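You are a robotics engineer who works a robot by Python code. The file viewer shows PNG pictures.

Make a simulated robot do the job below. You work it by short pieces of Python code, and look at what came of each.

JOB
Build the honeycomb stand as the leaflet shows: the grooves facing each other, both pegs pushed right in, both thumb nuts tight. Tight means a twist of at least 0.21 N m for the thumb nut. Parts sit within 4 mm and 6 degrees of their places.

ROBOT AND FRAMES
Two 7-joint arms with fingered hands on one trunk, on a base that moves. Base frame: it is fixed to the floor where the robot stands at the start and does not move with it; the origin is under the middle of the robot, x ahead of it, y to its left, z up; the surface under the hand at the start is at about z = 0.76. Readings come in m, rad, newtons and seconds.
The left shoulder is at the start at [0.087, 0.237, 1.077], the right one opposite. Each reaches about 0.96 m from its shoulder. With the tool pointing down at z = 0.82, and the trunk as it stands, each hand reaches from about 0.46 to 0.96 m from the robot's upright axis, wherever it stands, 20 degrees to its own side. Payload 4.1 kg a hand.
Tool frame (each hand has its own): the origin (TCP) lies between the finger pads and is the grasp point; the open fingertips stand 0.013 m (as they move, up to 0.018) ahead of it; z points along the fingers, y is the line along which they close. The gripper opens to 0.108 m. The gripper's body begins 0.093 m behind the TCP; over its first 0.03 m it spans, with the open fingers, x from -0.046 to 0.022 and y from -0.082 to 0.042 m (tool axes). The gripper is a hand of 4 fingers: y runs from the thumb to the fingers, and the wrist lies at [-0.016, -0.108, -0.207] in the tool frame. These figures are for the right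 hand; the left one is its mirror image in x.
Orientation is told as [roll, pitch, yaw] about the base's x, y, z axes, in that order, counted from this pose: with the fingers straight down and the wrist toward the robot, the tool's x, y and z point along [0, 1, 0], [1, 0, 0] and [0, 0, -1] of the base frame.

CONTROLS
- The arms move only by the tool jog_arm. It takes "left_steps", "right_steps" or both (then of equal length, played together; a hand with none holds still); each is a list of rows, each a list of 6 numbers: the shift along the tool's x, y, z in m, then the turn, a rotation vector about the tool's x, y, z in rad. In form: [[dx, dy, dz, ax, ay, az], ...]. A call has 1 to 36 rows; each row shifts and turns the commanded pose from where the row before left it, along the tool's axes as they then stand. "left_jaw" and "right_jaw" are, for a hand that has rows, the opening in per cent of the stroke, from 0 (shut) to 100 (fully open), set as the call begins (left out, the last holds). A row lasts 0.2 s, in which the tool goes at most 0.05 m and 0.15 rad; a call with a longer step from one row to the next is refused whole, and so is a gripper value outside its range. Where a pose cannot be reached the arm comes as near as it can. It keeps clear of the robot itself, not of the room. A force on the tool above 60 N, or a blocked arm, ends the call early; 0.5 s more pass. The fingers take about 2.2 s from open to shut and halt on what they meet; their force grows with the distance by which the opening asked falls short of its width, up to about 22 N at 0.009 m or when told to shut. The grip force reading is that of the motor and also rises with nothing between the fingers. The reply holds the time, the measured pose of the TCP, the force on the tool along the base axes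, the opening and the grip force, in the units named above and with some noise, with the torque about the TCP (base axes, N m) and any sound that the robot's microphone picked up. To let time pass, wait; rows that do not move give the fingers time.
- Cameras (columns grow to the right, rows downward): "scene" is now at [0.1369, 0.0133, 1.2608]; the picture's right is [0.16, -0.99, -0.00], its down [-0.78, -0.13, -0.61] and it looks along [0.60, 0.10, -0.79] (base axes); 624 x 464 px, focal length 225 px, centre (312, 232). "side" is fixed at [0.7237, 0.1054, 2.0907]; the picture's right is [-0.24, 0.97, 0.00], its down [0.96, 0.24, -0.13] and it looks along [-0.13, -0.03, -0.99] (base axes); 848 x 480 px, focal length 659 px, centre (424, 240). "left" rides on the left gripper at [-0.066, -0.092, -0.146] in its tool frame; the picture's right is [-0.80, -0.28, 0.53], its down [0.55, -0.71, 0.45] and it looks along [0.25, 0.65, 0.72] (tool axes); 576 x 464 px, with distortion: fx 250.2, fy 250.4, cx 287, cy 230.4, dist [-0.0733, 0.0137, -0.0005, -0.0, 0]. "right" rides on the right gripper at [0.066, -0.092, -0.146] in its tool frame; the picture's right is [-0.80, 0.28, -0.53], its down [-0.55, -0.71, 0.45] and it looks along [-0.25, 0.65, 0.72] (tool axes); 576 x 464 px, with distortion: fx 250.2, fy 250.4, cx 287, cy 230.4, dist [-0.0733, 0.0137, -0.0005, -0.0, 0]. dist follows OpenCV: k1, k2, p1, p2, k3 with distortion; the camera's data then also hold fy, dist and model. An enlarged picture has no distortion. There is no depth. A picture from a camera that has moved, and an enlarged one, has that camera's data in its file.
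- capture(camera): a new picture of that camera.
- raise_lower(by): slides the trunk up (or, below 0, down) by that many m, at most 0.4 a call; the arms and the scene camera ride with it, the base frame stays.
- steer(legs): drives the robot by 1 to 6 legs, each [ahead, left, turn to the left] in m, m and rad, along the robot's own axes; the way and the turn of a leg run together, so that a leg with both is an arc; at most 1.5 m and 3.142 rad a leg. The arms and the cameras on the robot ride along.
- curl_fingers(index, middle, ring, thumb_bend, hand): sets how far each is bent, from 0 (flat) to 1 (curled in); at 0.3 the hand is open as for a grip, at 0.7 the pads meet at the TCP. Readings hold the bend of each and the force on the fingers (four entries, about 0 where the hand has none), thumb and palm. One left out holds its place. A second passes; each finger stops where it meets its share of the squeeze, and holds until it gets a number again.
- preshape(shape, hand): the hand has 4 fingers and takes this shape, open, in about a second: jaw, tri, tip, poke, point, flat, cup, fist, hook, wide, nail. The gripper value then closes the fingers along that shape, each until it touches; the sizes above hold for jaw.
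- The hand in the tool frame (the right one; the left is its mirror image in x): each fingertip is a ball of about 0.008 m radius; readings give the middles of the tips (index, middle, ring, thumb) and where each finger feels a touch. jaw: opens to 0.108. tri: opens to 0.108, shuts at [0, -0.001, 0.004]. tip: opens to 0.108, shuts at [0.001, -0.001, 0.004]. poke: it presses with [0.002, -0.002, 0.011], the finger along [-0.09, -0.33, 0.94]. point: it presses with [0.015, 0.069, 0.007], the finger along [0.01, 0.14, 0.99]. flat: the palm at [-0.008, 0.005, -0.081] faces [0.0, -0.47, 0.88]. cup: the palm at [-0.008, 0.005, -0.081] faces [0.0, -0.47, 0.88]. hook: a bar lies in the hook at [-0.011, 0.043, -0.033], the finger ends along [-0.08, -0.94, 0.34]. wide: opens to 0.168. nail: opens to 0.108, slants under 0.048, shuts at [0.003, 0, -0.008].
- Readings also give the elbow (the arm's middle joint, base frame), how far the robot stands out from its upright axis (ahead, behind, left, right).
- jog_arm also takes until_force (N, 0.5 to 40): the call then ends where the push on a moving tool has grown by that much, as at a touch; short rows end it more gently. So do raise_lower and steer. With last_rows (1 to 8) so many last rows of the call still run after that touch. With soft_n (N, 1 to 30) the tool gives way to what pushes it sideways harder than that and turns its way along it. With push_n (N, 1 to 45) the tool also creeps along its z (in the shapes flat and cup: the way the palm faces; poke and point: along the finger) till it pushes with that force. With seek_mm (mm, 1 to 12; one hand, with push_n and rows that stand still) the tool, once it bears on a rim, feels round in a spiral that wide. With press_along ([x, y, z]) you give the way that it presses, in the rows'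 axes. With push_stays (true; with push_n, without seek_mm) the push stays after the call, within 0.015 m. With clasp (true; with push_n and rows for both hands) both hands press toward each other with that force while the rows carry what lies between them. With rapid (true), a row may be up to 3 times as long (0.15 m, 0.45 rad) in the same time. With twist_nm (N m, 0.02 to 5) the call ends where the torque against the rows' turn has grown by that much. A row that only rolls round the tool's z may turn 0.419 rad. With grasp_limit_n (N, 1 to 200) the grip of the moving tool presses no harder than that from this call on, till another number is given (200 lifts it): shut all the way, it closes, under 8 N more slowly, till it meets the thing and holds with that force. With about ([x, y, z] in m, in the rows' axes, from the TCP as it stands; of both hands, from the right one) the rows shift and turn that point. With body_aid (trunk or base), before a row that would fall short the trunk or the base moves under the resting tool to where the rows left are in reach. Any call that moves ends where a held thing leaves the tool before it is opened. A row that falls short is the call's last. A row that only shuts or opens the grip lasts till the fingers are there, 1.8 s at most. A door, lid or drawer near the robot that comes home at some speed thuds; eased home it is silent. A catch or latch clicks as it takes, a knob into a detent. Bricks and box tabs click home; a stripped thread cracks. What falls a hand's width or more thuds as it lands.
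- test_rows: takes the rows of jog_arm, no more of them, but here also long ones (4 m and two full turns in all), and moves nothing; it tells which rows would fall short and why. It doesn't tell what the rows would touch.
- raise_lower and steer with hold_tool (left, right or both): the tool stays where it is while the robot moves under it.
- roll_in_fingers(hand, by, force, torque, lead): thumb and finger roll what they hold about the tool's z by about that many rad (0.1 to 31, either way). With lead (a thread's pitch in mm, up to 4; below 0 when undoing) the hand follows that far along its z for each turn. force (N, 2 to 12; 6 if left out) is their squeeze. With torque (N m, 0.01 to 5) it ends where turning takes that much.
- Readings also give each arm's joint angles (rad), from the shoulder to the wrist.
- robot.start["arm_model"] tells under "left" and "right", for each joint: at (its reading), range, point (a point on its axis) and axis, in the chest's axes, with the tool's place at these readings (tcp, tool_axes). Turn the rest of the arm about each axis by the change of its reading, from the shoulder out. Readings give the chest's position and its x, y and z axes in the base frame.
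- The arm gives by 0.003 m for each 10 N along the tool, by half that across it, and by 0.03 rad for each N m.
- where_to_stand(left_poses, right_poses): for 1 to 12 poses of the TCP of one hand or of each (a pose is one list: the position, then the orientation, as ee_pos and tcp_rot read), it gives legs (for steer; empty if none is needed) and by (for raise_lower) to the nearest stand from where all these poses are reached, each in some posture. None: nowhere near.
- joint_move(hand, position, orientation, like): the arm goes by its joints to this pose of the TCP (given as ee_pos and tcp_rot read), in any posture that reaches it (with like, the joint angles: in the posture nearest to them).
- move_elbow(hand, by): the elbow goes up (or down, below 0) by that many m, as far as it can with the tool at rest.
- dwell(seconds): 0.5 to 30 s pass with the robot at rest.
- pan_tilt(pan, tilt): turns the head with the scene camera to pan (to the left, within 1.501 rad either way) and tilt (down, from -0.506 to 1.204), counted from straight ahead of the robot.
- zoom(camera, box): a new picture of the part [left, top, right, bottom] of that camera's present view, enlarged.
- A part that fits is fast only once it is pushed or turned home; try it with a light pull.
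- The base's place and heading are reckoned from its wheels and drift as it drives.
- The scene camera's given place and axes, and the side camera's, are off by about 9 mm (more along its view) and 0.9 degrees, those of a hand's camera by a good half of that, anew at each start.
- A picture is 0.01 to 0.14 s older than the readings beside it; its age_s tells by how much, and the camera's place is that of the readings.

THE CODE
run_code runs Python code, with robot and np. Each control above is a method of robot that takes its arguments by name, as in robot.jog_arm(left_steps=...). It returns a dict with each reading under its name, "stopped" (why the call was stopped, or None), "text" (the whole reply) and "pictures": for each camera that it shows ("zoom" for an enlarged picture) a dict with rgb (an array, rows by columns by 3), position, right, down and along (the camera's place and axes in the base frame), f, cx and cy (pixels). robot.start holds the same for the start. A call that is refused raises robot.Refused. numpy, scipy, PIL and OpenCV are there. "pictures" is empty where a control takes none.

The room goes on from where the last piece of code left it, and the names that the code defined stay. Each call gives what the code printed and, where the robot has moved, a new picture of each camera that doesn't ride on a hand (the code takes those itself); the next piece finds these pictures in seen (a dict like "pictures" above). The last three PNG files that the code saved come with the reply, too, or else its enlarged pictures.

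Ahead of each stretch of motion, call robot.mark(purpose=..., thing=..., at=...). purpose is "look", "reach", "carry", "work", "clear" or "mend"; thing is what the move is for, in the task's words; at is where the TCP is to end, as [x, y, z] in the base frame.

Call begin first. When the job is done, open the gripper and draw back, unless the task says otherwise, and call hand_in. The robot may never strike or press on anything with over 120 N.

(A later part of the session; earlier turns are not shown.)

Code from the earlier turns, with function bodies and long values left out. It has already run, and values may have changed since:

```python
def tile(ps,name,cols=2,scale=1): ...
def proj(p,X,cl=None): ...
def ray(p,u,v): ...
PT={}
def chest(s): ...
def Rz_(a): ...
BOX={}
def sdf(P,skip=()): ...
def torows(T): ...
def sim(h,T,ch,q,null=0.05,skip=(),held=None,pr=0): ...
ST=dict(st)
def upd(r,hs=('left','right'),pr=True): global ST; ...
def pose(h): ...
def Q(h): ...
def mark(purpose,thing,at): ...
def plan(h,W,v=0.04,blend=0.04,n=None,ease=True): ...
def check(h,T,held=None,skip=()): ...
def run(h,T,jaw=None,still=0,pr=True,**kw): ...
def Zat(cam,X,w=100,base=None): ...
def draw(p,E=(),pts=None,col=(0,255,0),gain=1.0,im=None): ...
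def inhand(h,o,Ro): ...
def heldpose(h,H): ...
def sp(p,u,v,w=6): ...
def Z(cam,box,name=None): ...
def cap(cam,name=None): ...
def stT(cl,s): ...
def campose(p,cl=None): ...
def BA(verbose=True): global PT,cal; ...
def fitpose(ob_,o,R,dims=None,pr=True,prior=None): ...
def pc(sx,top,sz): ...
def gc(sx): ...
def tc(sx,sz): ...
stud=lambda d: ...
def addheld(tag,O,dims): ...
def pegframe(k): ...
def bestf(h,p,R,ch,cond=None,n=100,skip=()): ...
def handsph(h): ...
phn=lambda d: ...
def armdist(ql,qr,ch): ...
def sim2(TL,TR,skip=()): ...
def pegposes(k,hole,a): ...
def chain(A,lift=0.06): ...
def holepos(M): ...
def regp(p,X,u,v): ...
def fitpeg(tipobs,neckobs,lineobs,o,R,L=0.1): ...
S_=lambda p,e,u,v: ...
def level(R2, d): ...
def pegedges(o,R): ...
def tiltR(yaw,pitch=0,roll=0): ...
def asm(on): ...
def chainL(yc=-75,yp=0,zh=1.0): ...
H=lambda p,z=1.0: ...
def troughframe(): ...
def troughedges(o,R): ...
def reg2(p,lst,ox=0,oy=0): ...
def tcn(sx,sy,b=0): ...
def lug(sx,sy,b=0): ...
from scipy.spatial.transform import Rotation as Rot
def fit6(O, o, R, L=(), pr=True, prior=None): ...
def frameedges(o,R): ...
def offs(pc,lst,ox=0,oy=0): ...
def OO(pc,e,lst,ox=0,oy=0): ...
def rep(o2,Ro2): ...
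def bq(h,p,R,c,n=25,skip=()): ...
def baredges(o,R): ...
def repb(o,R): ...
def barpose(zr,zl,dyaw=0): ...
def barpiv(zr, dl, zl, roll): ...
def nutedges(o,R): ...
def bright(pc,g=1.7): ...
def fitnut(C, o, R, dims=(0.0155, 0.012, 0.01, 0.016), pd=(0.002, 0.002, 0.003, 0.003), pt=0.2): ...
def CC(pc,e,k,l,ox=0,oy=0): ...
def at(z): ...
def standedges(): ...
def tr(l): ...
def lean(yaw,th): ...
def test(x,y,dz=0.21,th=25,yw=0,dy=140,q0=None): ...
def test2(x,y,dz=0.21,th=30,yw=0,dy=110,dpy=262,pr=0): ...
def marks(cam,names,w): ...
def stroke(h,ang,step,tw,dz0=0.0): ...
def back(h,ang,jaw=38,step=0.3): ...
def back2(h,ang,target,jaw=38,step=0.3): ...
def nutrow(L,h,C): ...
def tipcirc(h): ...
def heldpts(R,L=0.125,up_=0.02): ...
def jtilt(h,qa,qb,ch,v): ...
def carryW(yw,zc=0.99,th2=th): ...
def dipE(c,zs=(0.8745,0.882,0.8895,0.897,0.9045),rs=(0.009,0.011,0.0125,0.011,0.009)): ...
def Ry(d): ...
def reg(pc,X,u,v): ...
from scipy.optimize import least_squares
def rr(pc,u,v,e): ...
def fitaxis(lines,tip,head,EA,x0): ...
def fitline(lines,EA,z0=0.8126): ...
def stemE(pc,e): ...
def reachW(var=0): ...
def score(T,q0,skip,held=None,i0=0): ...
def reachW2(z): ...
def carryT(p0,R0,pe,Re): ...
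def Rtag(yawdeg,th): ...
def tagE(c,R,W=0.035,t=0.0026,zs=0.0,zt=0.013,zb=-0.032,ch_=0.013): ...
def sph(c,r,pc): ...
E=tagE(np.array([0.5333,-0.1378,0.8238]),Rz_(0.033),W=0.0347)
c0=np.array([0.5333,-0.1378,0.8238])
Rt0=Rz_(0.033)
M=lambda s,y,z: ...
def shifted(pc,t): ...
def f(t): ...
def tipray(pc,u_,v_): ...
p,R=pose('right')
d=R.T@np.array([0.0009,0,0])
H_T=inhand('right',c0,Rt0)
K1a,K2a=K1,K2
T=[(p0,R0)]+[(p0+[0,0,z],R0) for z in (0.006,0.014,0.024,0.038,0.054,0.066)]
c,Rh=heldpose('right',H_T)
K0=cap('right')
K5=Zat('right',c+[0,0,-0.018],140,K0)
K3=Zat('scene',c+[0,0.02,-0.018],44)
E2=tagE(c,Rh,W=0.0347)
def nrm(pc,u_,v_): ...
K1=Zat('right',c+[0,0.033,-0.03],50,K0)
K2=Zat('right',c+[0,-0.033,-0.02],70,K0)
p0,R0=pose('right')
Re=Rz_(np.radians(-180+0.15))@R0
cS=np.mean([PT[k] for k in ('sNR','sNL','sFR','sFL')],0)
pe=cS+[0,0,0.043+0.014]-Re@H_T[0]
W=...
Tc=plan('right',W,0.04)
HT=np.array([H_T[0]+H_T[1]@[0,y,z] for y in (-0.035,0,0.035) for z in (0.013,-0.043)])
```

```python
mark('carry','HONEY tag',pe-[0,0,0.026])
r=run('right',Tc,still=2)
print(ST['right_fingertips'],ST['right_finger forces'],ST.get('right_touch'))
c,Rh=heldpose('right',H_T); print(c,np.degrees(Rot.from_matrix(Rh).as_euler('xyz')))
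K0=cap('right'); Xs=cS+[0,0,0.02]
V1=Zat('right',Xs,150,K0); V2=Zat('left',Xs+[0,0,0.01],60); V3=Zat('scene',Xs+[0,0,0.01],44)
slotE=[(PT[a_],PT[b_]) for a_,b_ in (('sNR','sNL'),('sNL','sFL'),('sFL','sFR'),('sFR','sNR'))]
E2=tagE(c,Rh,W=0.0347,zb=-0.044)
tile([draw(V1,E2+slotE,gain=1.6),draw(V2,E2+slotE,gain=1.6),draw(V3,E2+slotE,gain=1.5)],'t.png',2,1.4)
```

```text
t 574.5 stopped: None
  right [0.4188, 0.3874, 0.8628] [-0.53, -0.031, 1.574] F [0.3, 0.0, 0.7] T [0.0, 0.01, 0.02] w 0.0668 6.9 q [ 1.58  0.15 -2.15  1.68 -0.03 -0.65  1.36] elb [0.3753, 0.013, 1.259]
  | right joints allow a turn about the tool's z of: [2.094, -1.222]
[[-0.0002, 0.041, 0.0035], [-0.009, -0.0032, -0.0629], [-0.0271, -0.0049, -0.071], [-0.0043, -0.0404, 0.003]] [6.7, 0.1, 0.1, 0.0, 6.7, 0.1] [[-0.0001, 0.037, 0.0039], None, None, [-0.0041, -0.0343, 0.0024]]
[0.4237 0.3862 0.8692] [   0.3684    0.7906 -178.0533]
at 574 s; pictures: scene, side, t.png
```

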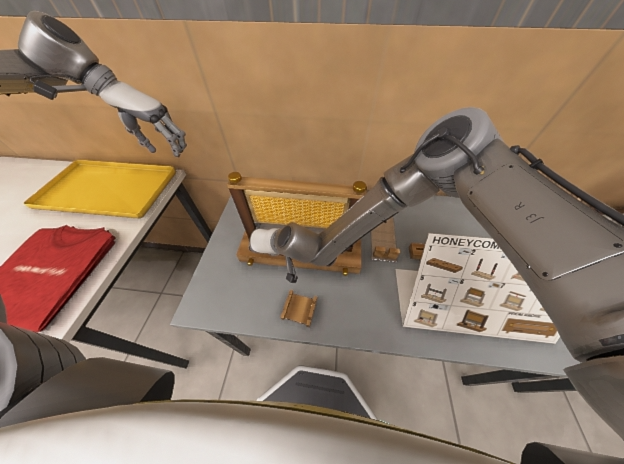

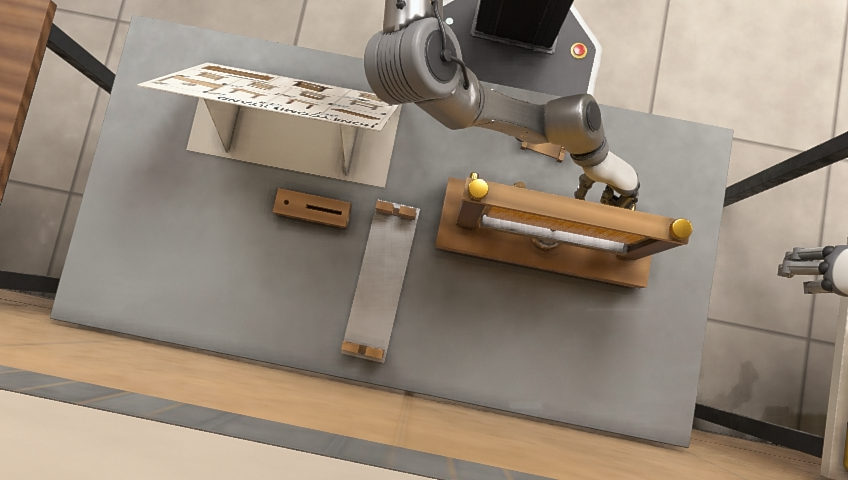

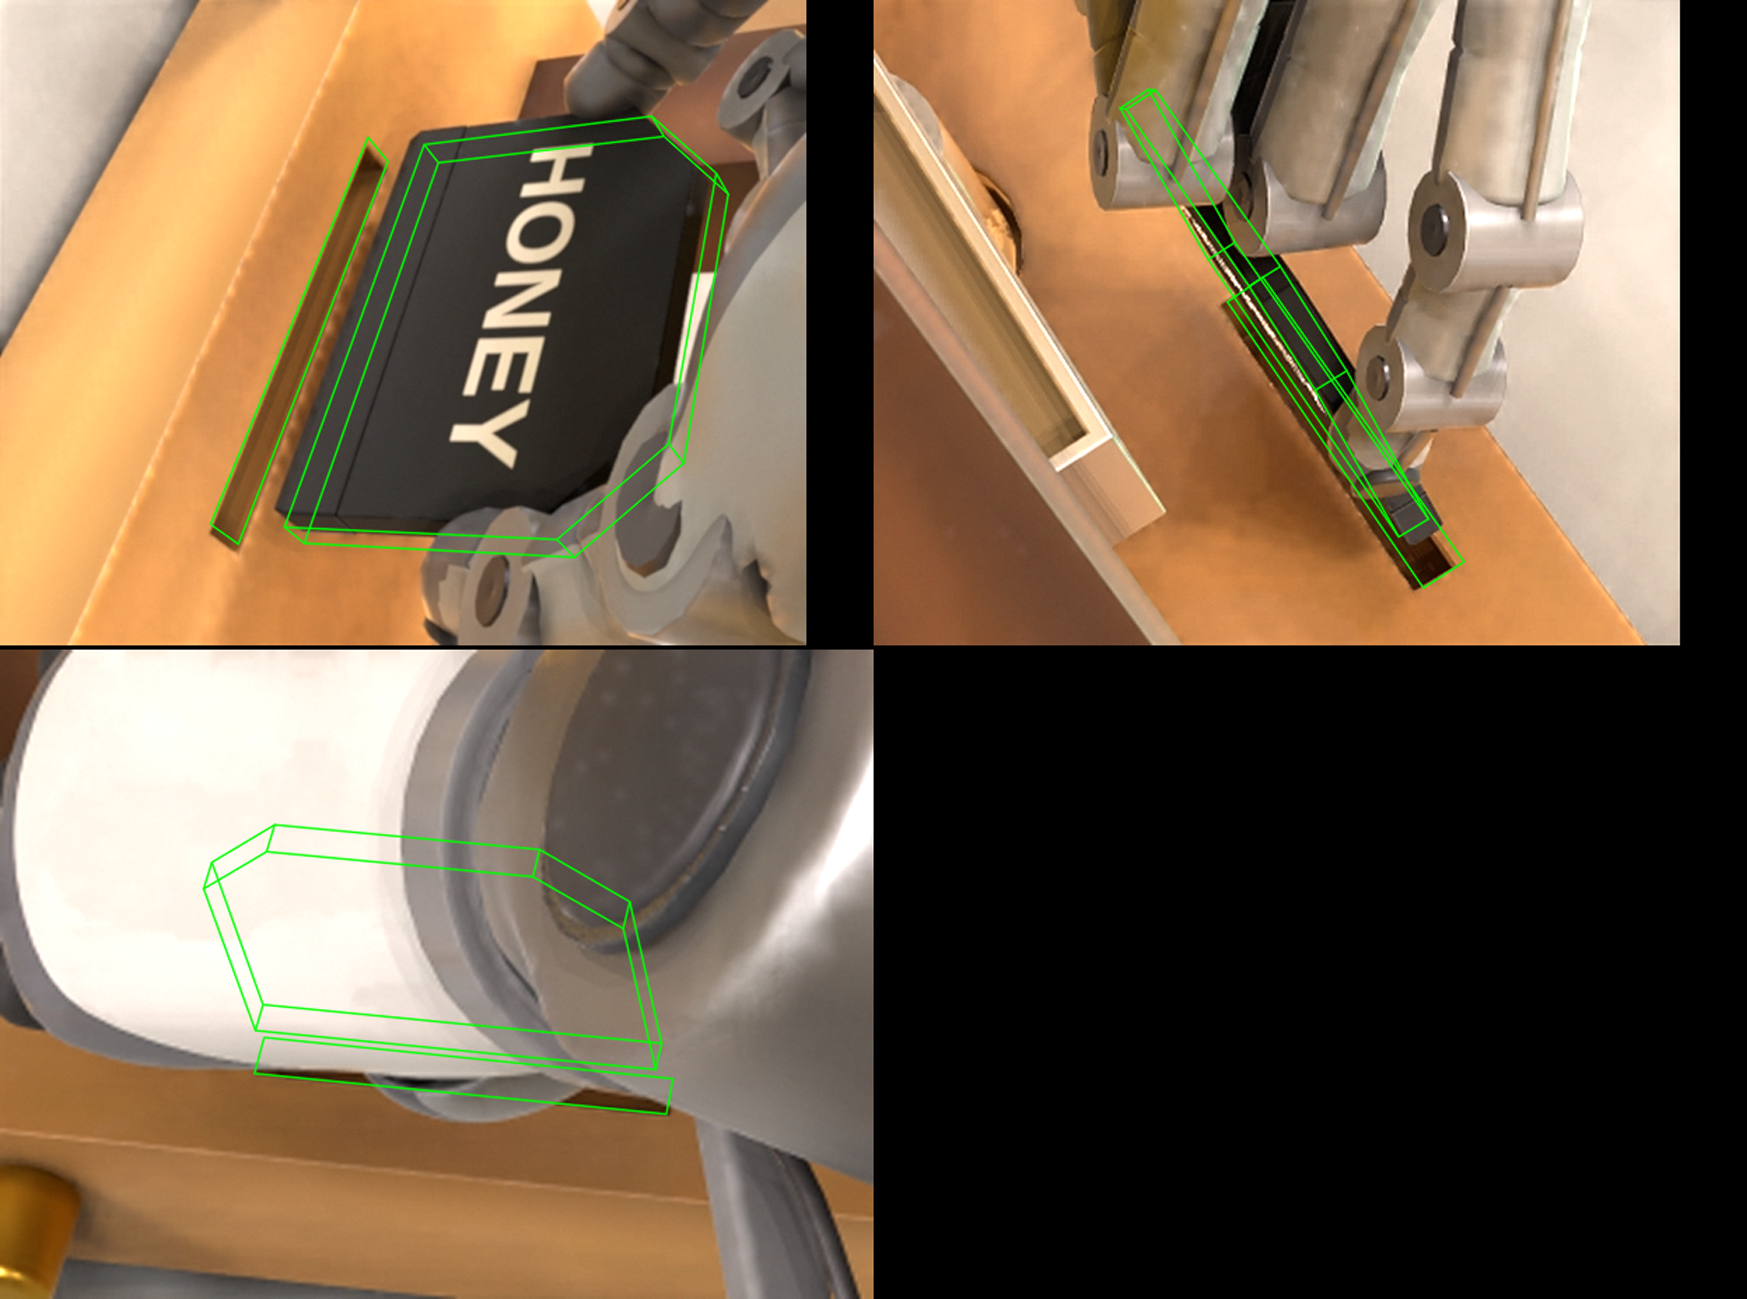

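```python
W1=Zat('right',cS+[0,0.036,0.012],44,K0); W2=Zat('right',cS+[0,-0.035,0.012],50,K0); W3=Zat('left',cS+[0,0.034,0.012],24); W4=Zat('left',cS+[0,0.0,0.05],44)
tile([bright(W1,1.8),bright(W2,1.8),bright(W3,1.9),bright(W4,1.9)],'t.png',2,1.5)
```

```text
at 574 s; pictures: t.png
```

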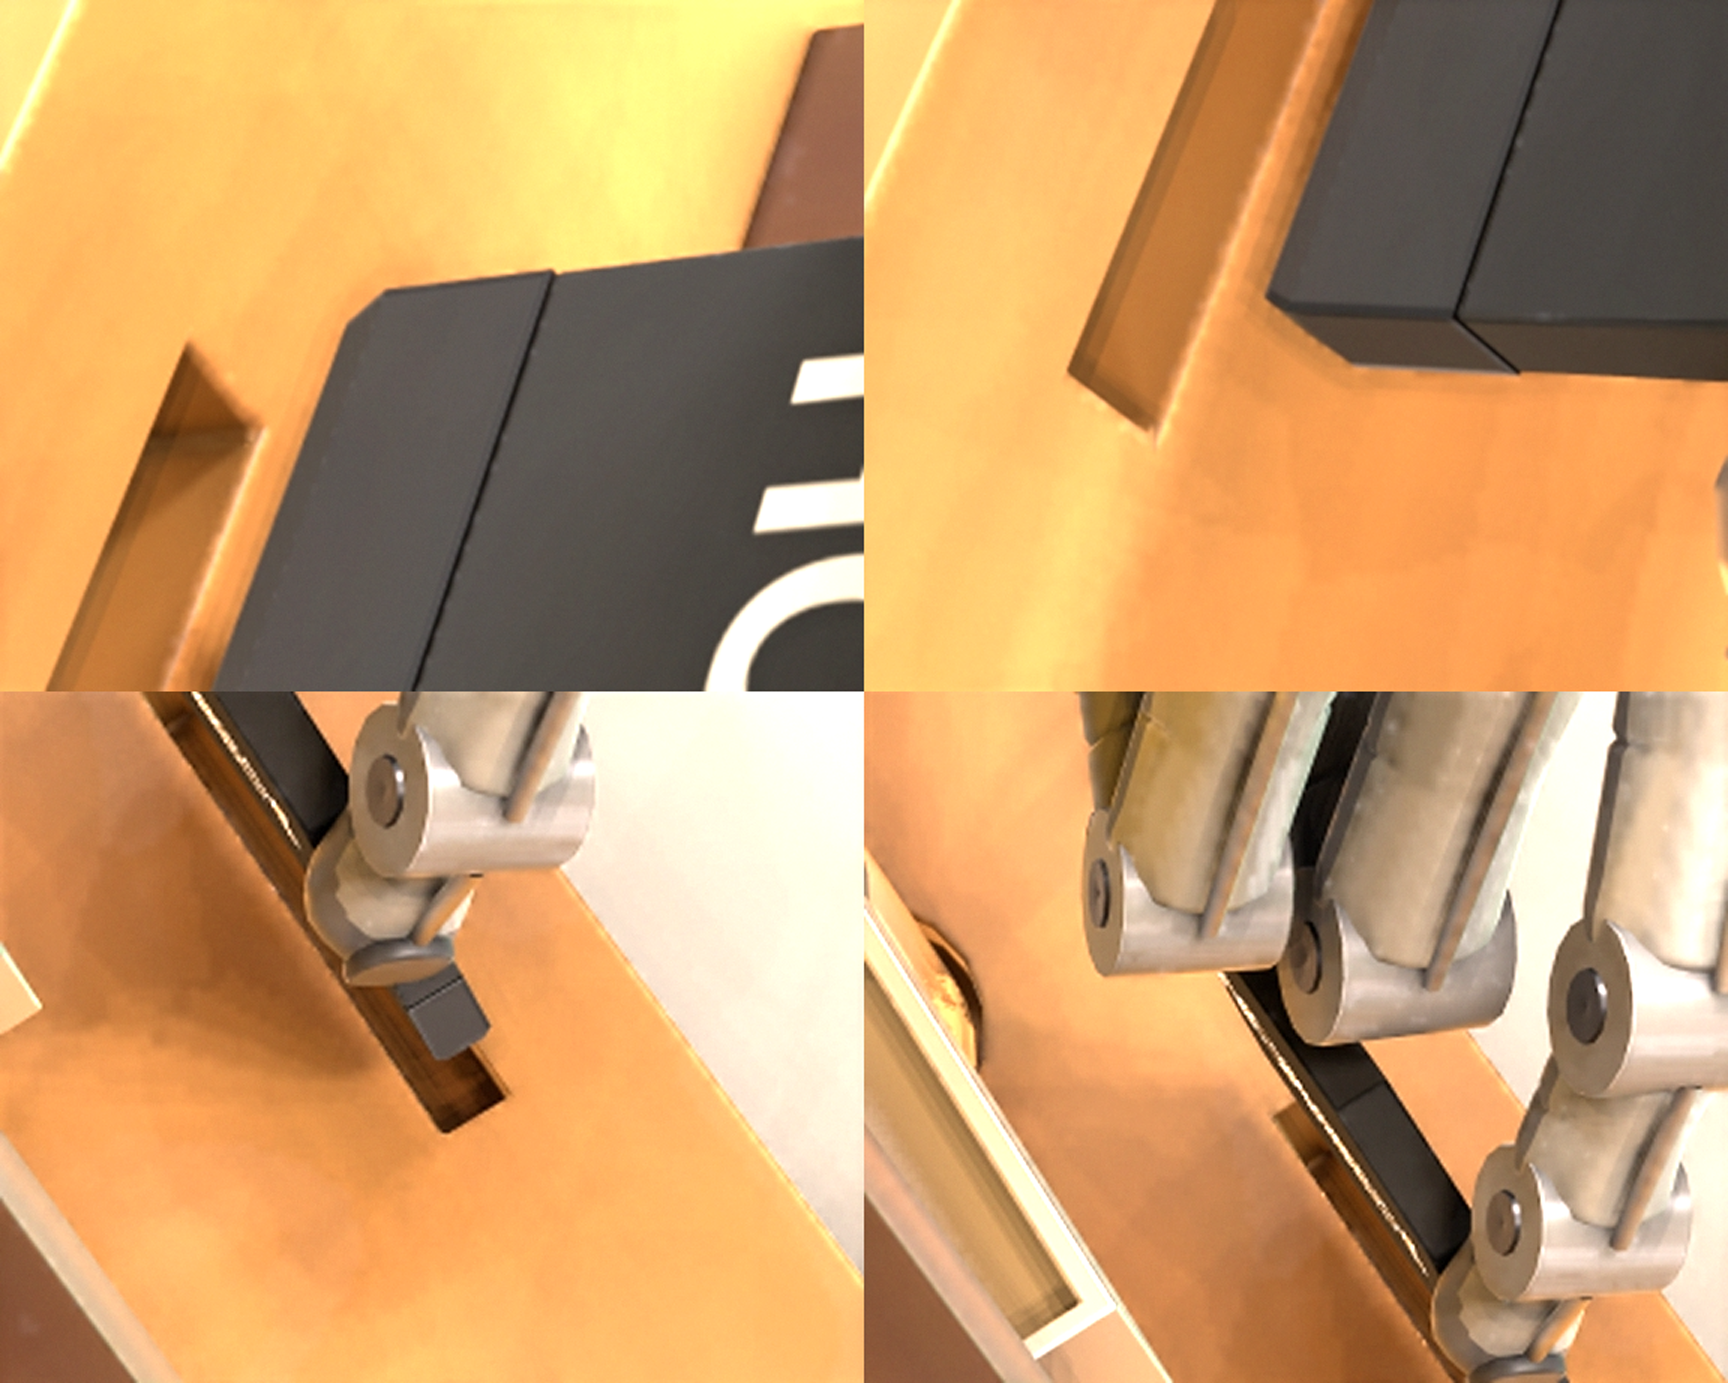

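```python
k=1.5; ox=864; oy=691.5
sl=[(W1,'sNL',189/k,341/k),(W1,'sFL',264/k,428/k),(W2,'sNR',(1068-ox)/k,372/k),(W2,'sFR',(1155-ox)/k,440/k),(W3,'sFL',443/k,(1134-oy)/k),(W3,'sNL',512/k,(1096-oy)/k),(W4,'sFR',(1272-ox)/k,(1116-oy)/k)]
# tag points: (sx: +1 far / -1 near, sy, level)
tg=[(W1,(-1,1,'ft'),554/k,270/k),(W1,(-1,1,'fb'),386/k,290/k),(W2,(-1,-1,'ft'),(1454-ox)/k,317/k),(W2,(1,-1,'ft'),(1521-ox)/k,374/k),(W2,(-1,-1,'fb'),(1289-ox)/k,304/k),(W2,(1,-1,'fb'),(1352-ox)/k,365/k),
    (W3,(1,1,'ft'),409/k,(1010-oy)/k),(W3,(-1,1,'ft'),466/k,(977-oy)/k),(W3,(1,1,'fb'),433/k,(1052-oy)/k),(W3,(-1,1,'fb'),490/k,(1022-oy)/k),(W4,(1,1,'top'),(1336-ox)/k,(1108-oy)/k),(W4,(-1,1,'top'),(1386-ox)/k,(1080-oy)/k),
    (V1,(-1,1,'sh'),645/1.4,108/1.4)]
RS=Rz_(0.0357)
def model(x,pt):
    sx,sy,l=pt; W_,t_,zb=x[6],x[7],x[8]
    v={'ft':[sx*t_,sy*W_,0],'fb':[sx*t_,sy*W_,zb],'sh':[sx*0.0026,sy*0.0347,x[9]],'top':[sx*0.0026,sy*0.0218,x[9]+0.0128]}[l]
    return cS+RS@(x[:3]+Rot.from_rotvec(x[3:6]).as_matrix()@v)
def res(x):
    out=[]; T_={'right':x[10:13],'left':x[13:16]}
    for pc,n,u_,v_ in sl:
        X=PT[n]; out+=list((np.array(proj(shifted(pc,T_[pc['cam']]),X)).ravel()[:2]-[u_,v_])/pc['f']*np.linalg.norm(X-pc['position'])/0.0003)
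    for pc,pt,u_,v_ in tg:
        X=model(x,pt); out+=list((np.array(proj(shifted(pc,T_[pc['cam']]),X)).ravel()[:2]-[u_,v_])/pc['f']*np.linalg.norm(X-pc['position'])/0.0003)
    out+=[(x[6]-0.035)/0.0003,(x[7]-0.003)/0.0005,(x[8]+0.011)/0.002,(x[9]-0.0325)/0.002]+list(x[10:16]/0.0015)
    return np.array(out)
x0=np.r_[0,0,0.024,0,0,0,0.035,0.003,-0.011,0.0325,np.zeros(6)]
s=least_squares(res,x0,x_scale=0.001); x=s.x; sd=np.sqrt(np.diag(np.linalg.inv(s.jac.T@s.jac)))
print('pos mm',(x[:3]*1000).round(1),'+-',(sd[:3]*1000).round(1),'rot deg',np.degrees(x[3:6]).round(2),'+-',np.degrees(sd[3:6]).round(2),'dims',(x[6:10]*1000).round(1),'cam',(x[10:]*1000).round(1)); print((s.fun*0.3).round(1))
```

```text
pos mm [-3.4  1.2 22.9] +- [0.4 0.2 0.4] rot deg [-1.68  0.25 -1.62] +- [0.54 0.29 0.65] dims [35.1  3.  -9.2 33.2] cam [-0.9  1.2 -0.1 -1.4  0.3  0.1]
[ 0.1  0.   0.   0.1  0.1  0.2 -0.  -0.2  0.2  0.3 -0.1 -0.2  0.1 -0.1  0.   0.1  0.1  0.2 -0.1 -0.3 -0.1 -0.  -0.1  0.2  0.1  0.2 -0.1 -0.1 -0.2 -0.1  0.2
  0.2  0.1 -0.1  0.1  0.  -0.3 -0.  -0.2 -0.5  0.1 -0.   0.3  0.1 -0.2  0.2 -0.  -0.3  0.1  0. ]
at 574 s; pictures: none, as the robot has not moved
```

```python
W5=Zat('left',cS+[0,0.0,0.035],24)
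def tagpose(x): return cS+RS@x[:3],RS@Rot.from_rotvec(x[3:6]).as_matrix()
def tagE2(x):
    c_,R_=tagpose(x); return tagE(c_+R_@[0,0,x[9]],R_,W=0.035,zb=x[8]-x[9])
def res2(x):
    out=list(res(x)); c_,R_=tagpose(x)
    for u_,v_ in (((1229-ox)/k,(985-oy)/k),((1426-ox)/k,(1268-oy)/k)):
        o,d=ray(shifted(W4,x[13:16]),u_,v_); n=np.cross(d,R_[:,1]); n/=np.linalg.norm(n); out.append((c_+R_@[0.0026,0,0.019]-o)@n/0.0003)
    return np.array(out+list(x[3:6]/np.radians([1.0,2.0,1.0])))
s=least_squares(res2,x0,x_scale=0.001); x2=s.x; sd=np.sqrt(np.diag(np.linalg.inv(s.jac.T@s.jac)))
print('pos mm',(x2[:3]*1000).round(1),'+-',(sd[:3]*1000).round(1),'rot deg',np.degrees(x2[3:6]).round(2),'+-',np.degrees(sd[3:6]).round(2),'dims',(x2[6:10]*1000).round(1),'cam',(x2[10:]*1000).round(1)); print((s.fun*0.3).round(1))
tile([draw(shifted(W5,x2[13:16]),tagE2(x2)+slotE,gain=2.2),bright(W5,2.6)],'t.png',2,1.5)
```

```text
pos mm [-2.3  1.6 22. ] +- [0.2 0.2 0.3] rot deg [-0.31 -0.11  0.2 ] +- [0.3  0.26 0.29] dims [34.6  3.  -9.2 33.1] cam [-0.6  1.4 -0.3 -1.4  0.7  0.7]
[ 0.1 -0.1  0.   0.   0.   0.2 -0.1 -0.2  0.2  0.2 -0.1 -0.2  0.1 -0.  -0.   0.1  0.1  0.  -0.1 -0.1 -0.1 -0.   0.   0.2  0.3  0.  -0.1 -0.  -0.2 -0.1  0.3
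  0.5  0.1  0.1 -0.2  0.  -0.7 -0.1 -0.4 -0.4 -0.4 -0.   0.3  0.1 -0.1  0.3 -0.1 -0.3  0.1  0.1 -0.4 -0.5 -0.1 -0.   0.1]
at 574 s; pictures: t.png
```

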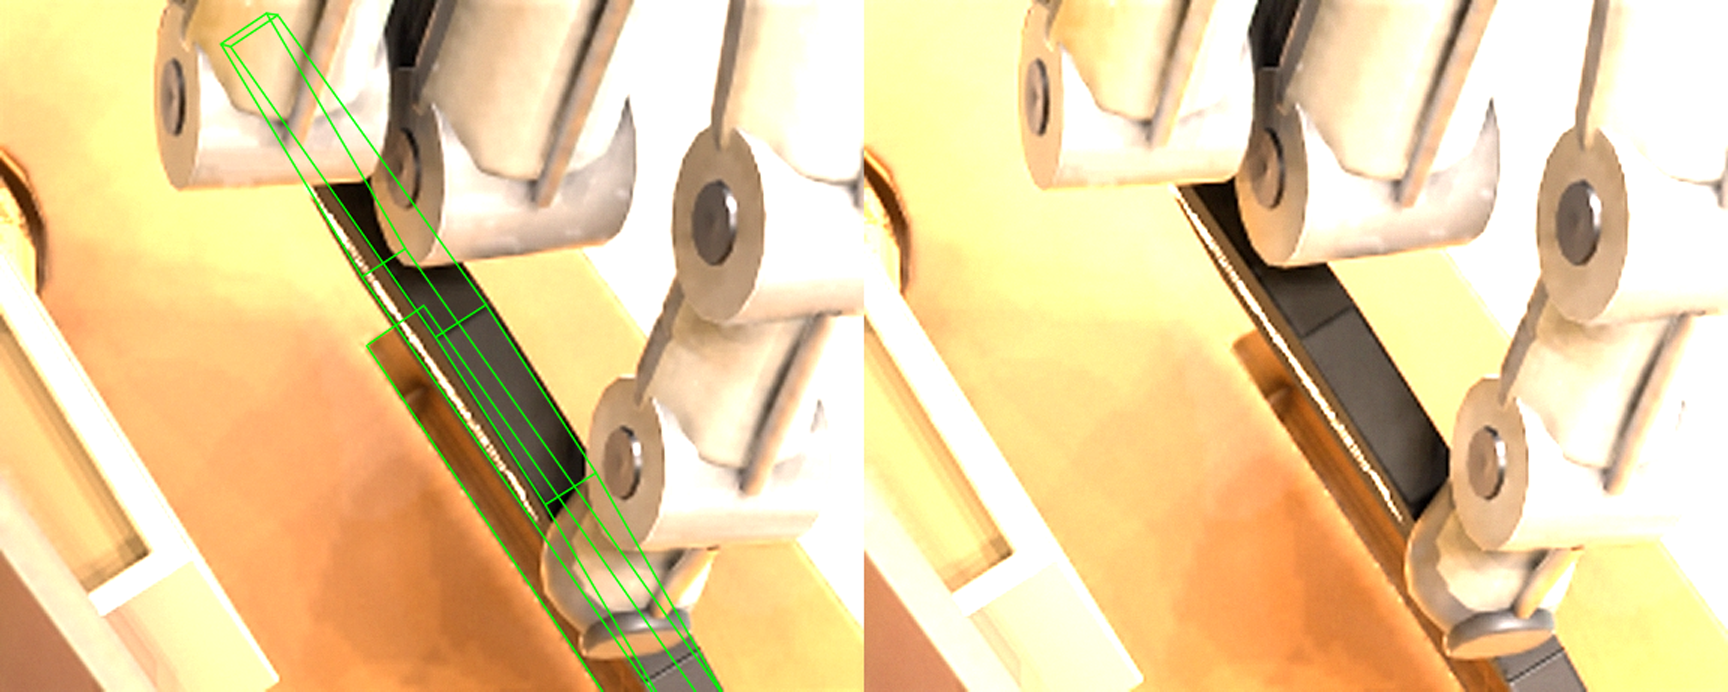

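```python
p,R=pose('right'); sh=RS@np.array([-x2[0],-x2[1],0])
T=[(p,R),(p+sh*0.6+[0,0,-0.003],R),(p+sh+[0,0,-0.006],R)]+[(p+sh+[0,0,-0.006-0.003*j],R) for j in range(1,8)]
r=run('right',T,until_force=2.5)
print(ST['right_fingertips'],ST['right_finger forces'],ST.get('right_touch')); print('dz',pose('right')[0]-p)
K0=cap('right'); V1=Zat('right',cS+[0,0,0.018],150,K0); W3=Zat('left',cS+[0,0.02,0.012],36); W2=Zat('right',cS+[0,-0.035,0.004],50,K0); W1=Zat('right',cS+[0,0.036,0.004],44,K0)
tile([bright(V1,1.5),bright(W3,1.9),bright(W1,1.8),bright(W2,1.8)],'t.png',2,1.3)
```

```text
t 576.9 stopped: stopped in row 9 (right hand): the force on the tool changed by as much as was asked; the commanded pose now lies on the row's line, as far along as the tool got
  right [0.4217, 0.3856, 0.8391] [-0.528, -0.033, 1.572] F [0.1, 0.7, 1.8] T [0.01, -0.01, 0.0] w 0.0673 6.9 q [ 1.52  0.14 -2.15  1.63 -0.06 -0.63  1.35] elb [0.3734, 0.008, 1.2373]
  | right joints allow a turn about the tool's z of: [1.92, -1.396] | stopped in row 9 (right hand): the force on the tool changed by as much as was asked; the commanded pose now lies on the row's line, as far along as the tool got
[[-0.0002, 0.041, 0.0035], [-0.009, -0.0032, -0.0629], [-0.0271, -0.0049, -0.071], [-0.0043, -0.0404, 0.003]] [6.5, 0.0, 0.2, 0.1, 6.2, 0.0] [[-0.0001, 0.0364, 0.0032], None, None, [-0.0044, -0.034, 0.0029]]
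dz [ 0.0029 -0.0018 -0.0237]
at 577 s; pictures: scene, side, t.png
```

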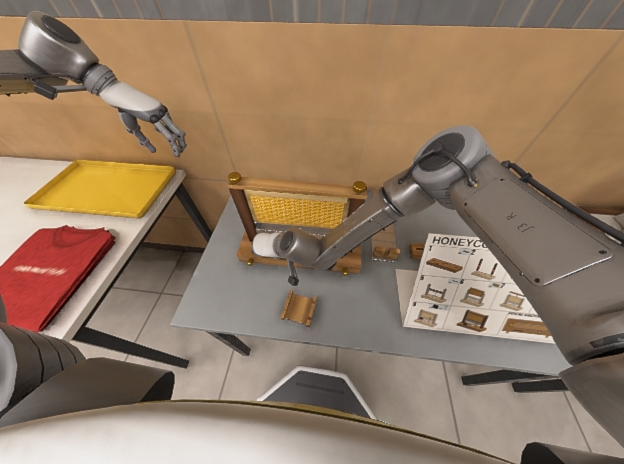

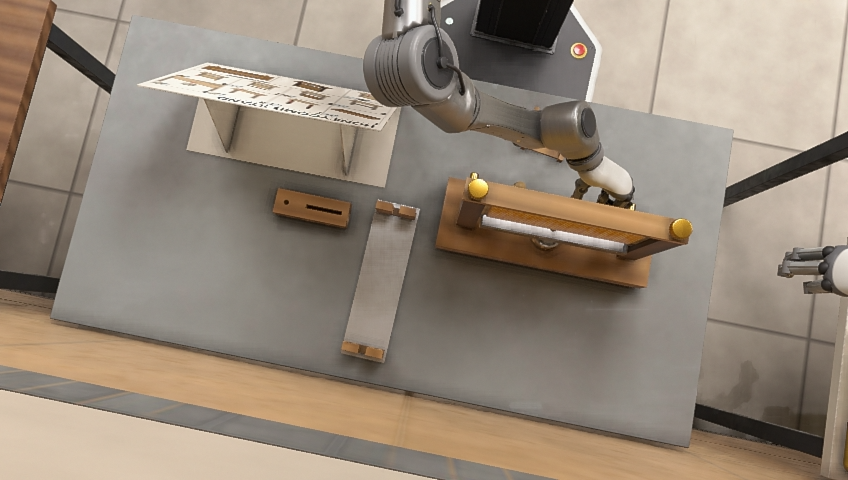

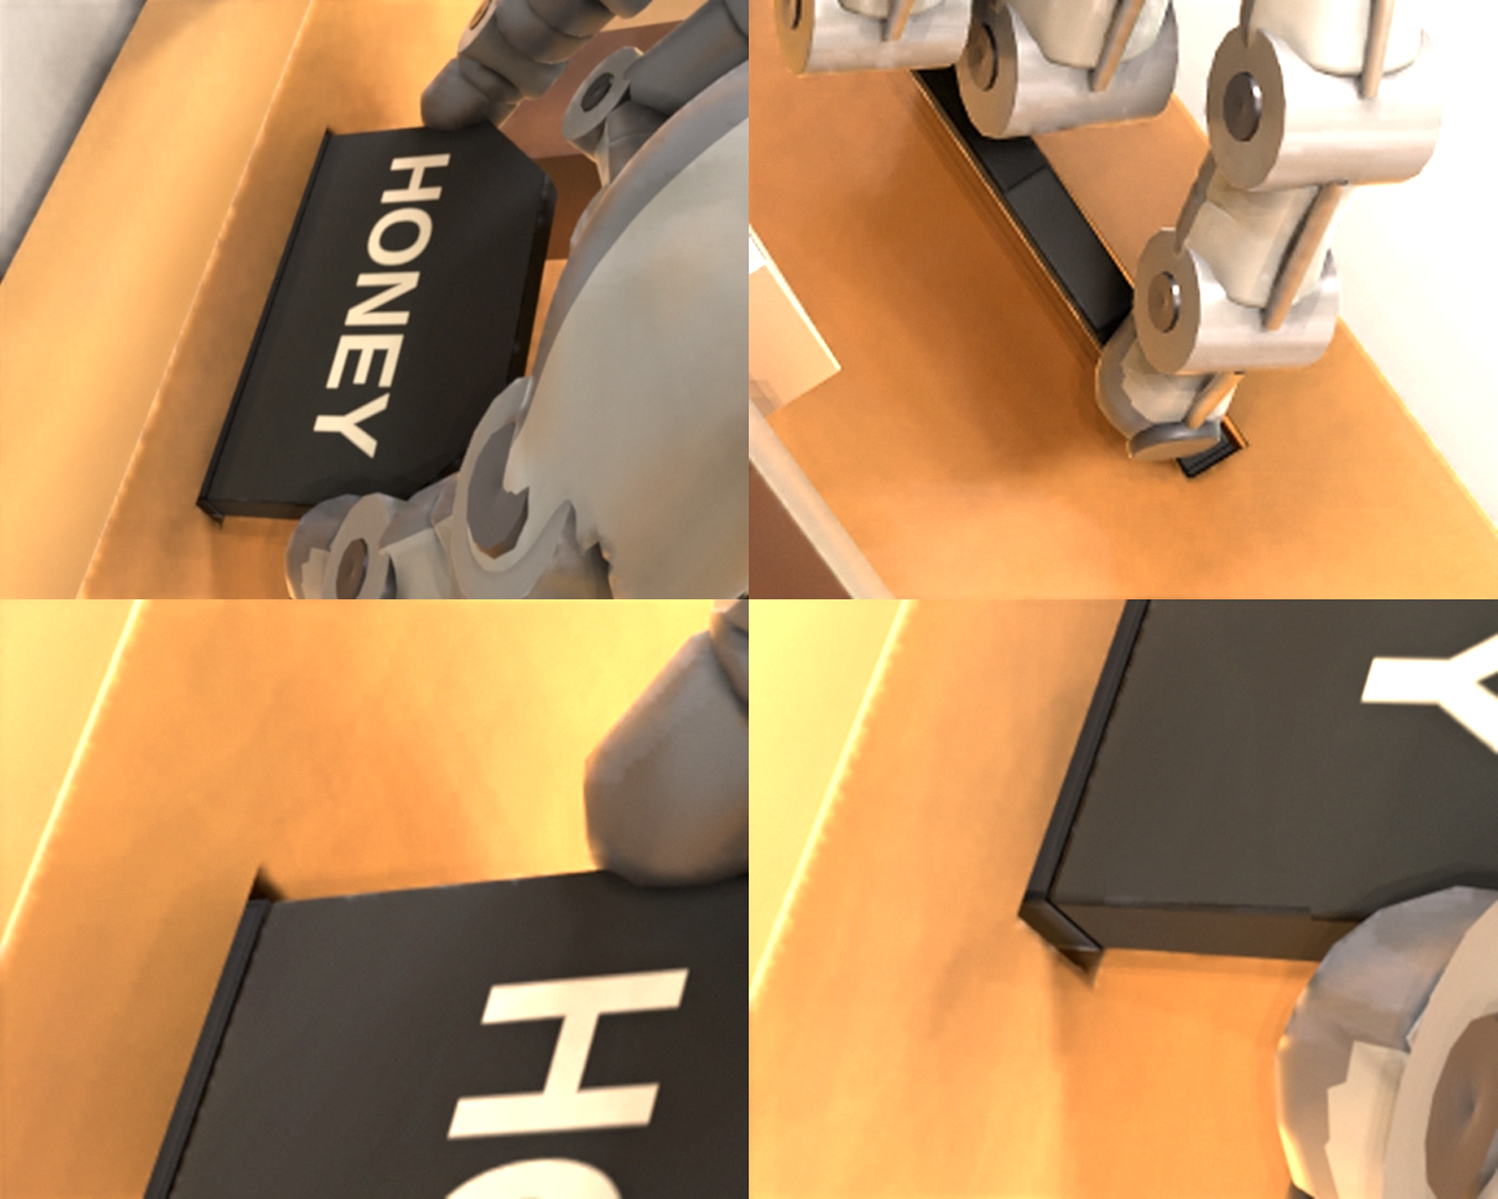

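```python
BOX['tag2']=(np.array([0.4242,0.3868,0.835]),np.array([0.004,0.036,0.023]))+tuple(BOX['base'][2:])
p,R=pose('right'); PKR=np.array([0.35,0.10,1.09])
Tr=plan('right',[(p+[-0.04,0,0.055],R),(np.array([0.35,0.30,0.99]),R),(PKR,lean(100,20))],0.045)
ch=chest(ST); q,i=sim('right',Tr,ch,Q('right'),null=0,skip=('tag2','base'),pr=2); print(i)
txt=robot.test_rows(right_steps=torows(Tr))['text'].split('\n')[0]; print(txt)
if not i['bad'] and i['clear'][0]>0.02 and 'every row' in txt:
    mark('clear','HONEY tag',PKR)
    r=upd(robot.jog_arm(right_steps=[[0.]*6]*3+torows(Tr),right_jaw=88,grasp_limit_n=200),('right',))
    F1=Z('scene',[215,160,385,290]); F2=Zat('left',[0.44,0.31,0.88],150); F3=Zat('side',[0.47,0.30,0.92],300); F4=cap('right')
    tile([F1,F2,F3,F4],'t.png',2)
```

```text
0 [0.42 0.39 0.84] [ 1.52  0.14 -2.15  1.61 -0.06 -0.61  1.34] [0.37 0.01 1.24] 0.026 ('comb', 21)
2 [0.4  0.38 0.87] [ 1.6   0.15 -2.14  1.75 -0.01 -0.7   1.36] [0.38 0.02 1.27] 0.051 ('comb', 21)
4 [0.37 0.35 0.94] [ 1.73  0.28 -2.13  2.03  0.02 -0.8   1.37] [ 0.38 -0.01  1.33] 0.082 ('comb', 21)
6 [0.35 0.29 0.99] [ 1.82  0.47 -2.15  2.25 -0.01 -0.8   1.37] [ 0.37 -0.07  1.39] 0.1 ('comb', 21)
8 [0.35 0.21 1.03] [ 1.89  0.73 -2.21  2.37 -0.06 -0.57  1.3 ] [ 0.34 -0.16  1.43] 0.109 ('comb', 21)
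10 [0.35 0.14 1.07] [ 1.99  1.   -2.32  2.42 -0.08 -0.26  1.19] [ 0.29 -0.24  1.48] 0.118 ('nutR', 21)
12 [0.35 0.1  1.09] [ 2.08  1.12 -2.41  2.41 -0.07 -0.08  1.14] [ 0.25 -0.27  1.5 ] 0.126 ('nutR', 21)
{'n': 13, 'bad': [], 'clear': (0.026, 'comb', 21, 0), 'margin': 0.1, 'held': (9,)}
every row is in reach
t 582.1 stopped: None
  right [0.3524, 0.0969, 1.0893] [-0.351, -0.003, 1.749] F [0.0, 0.2, -0.6] T [-0.04, 0.02, -0.01] w 0.0948 0.2 q [ 2.09  1.13 -2.42  2.42 -0.04 -0.08  1.1 ] elb [0.2442, -0.2807, 1.4951]
  | right joints allow a turn about the tool's z of: [0.349, -3.142]
at 582 s; pictures: scene, side, t.png
```

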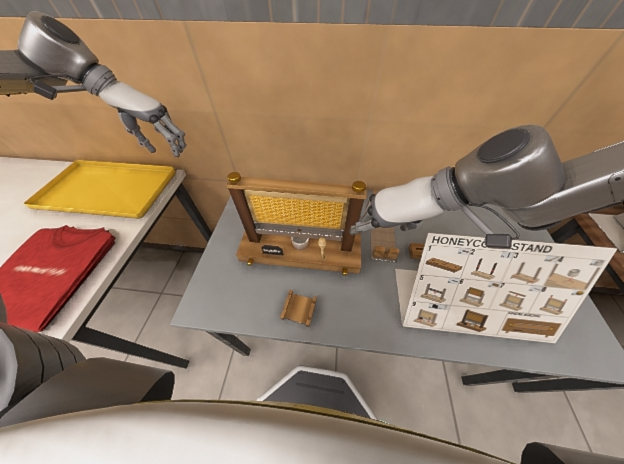

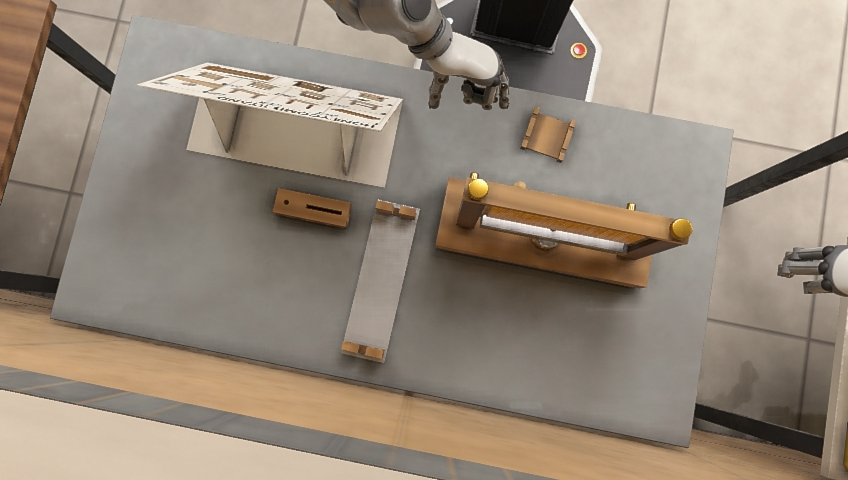

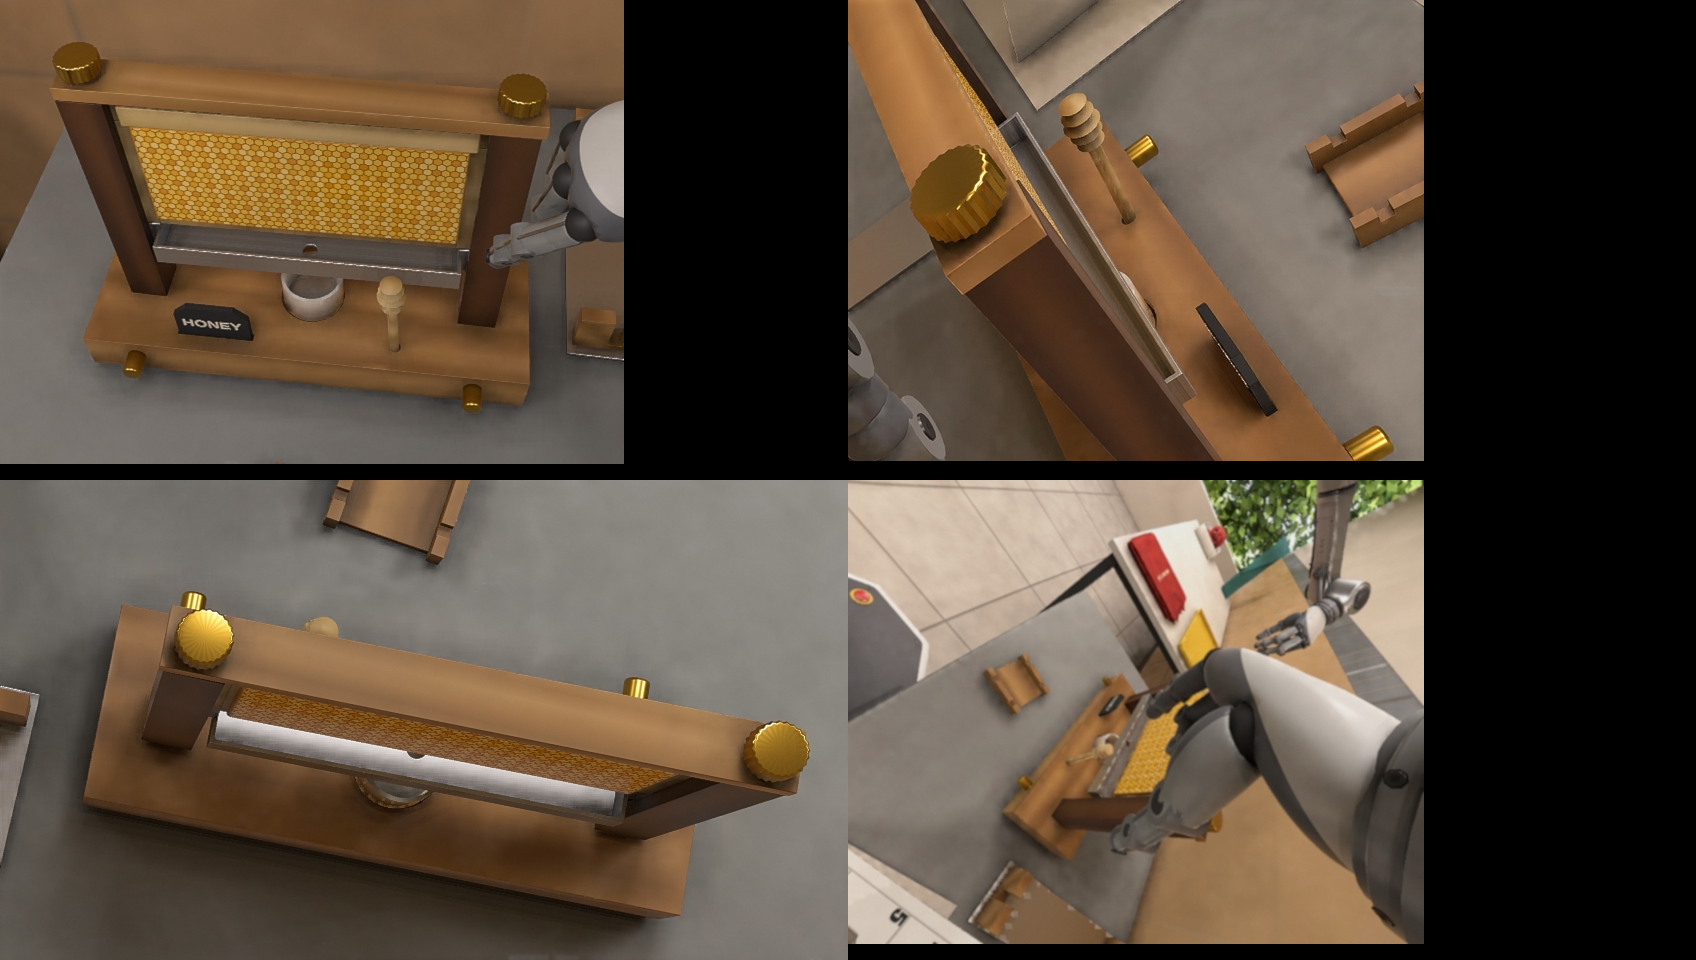

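```python
P1=Zat('right',PT['ph1']+[-0.006,0,0],44); P2=Zat('left',PT['ph2']+[-0.008,0,0],26); P3=Zat('left',cS+[0,0,0.02],44); P4=Zat('left',PT['dh']+[0,0,0.055],50); P5=Zat('scene',PT['dh']+[0,0,0.055],50); P6=Zat('right',PT['dh']+[0,0,0.055],80)
xn=np.r_[0,0,0,0,0,0,0.035,0.003,-0.0,0.033]
tile([bright(P1,1.4),bright(P2,1.4),draw(P3,tagE2(xn)+slotE,gain=1.6),stemE(P4,np.zeros(2)),stemE(P5,np.zeros(2)),stemE(P6,np.zeros(2))],'t.png',3)
SE=standedges()
Q1=Zat('left',[0.476,0.463,1.07],70); Q2=Zat('side',[0.487,0.144,1.075],70); Q3=Zat('side',[0.476,0.463,1.075],70); Q4=Z('scene',[215,160,385,290])
tile([draw(q_,SE,gain=1.2) for q_ in (Q2,Q3,Q1,Q4)],'t2.png',2)
```

```text
at 582 s; pictures: t.png, t2.png
```

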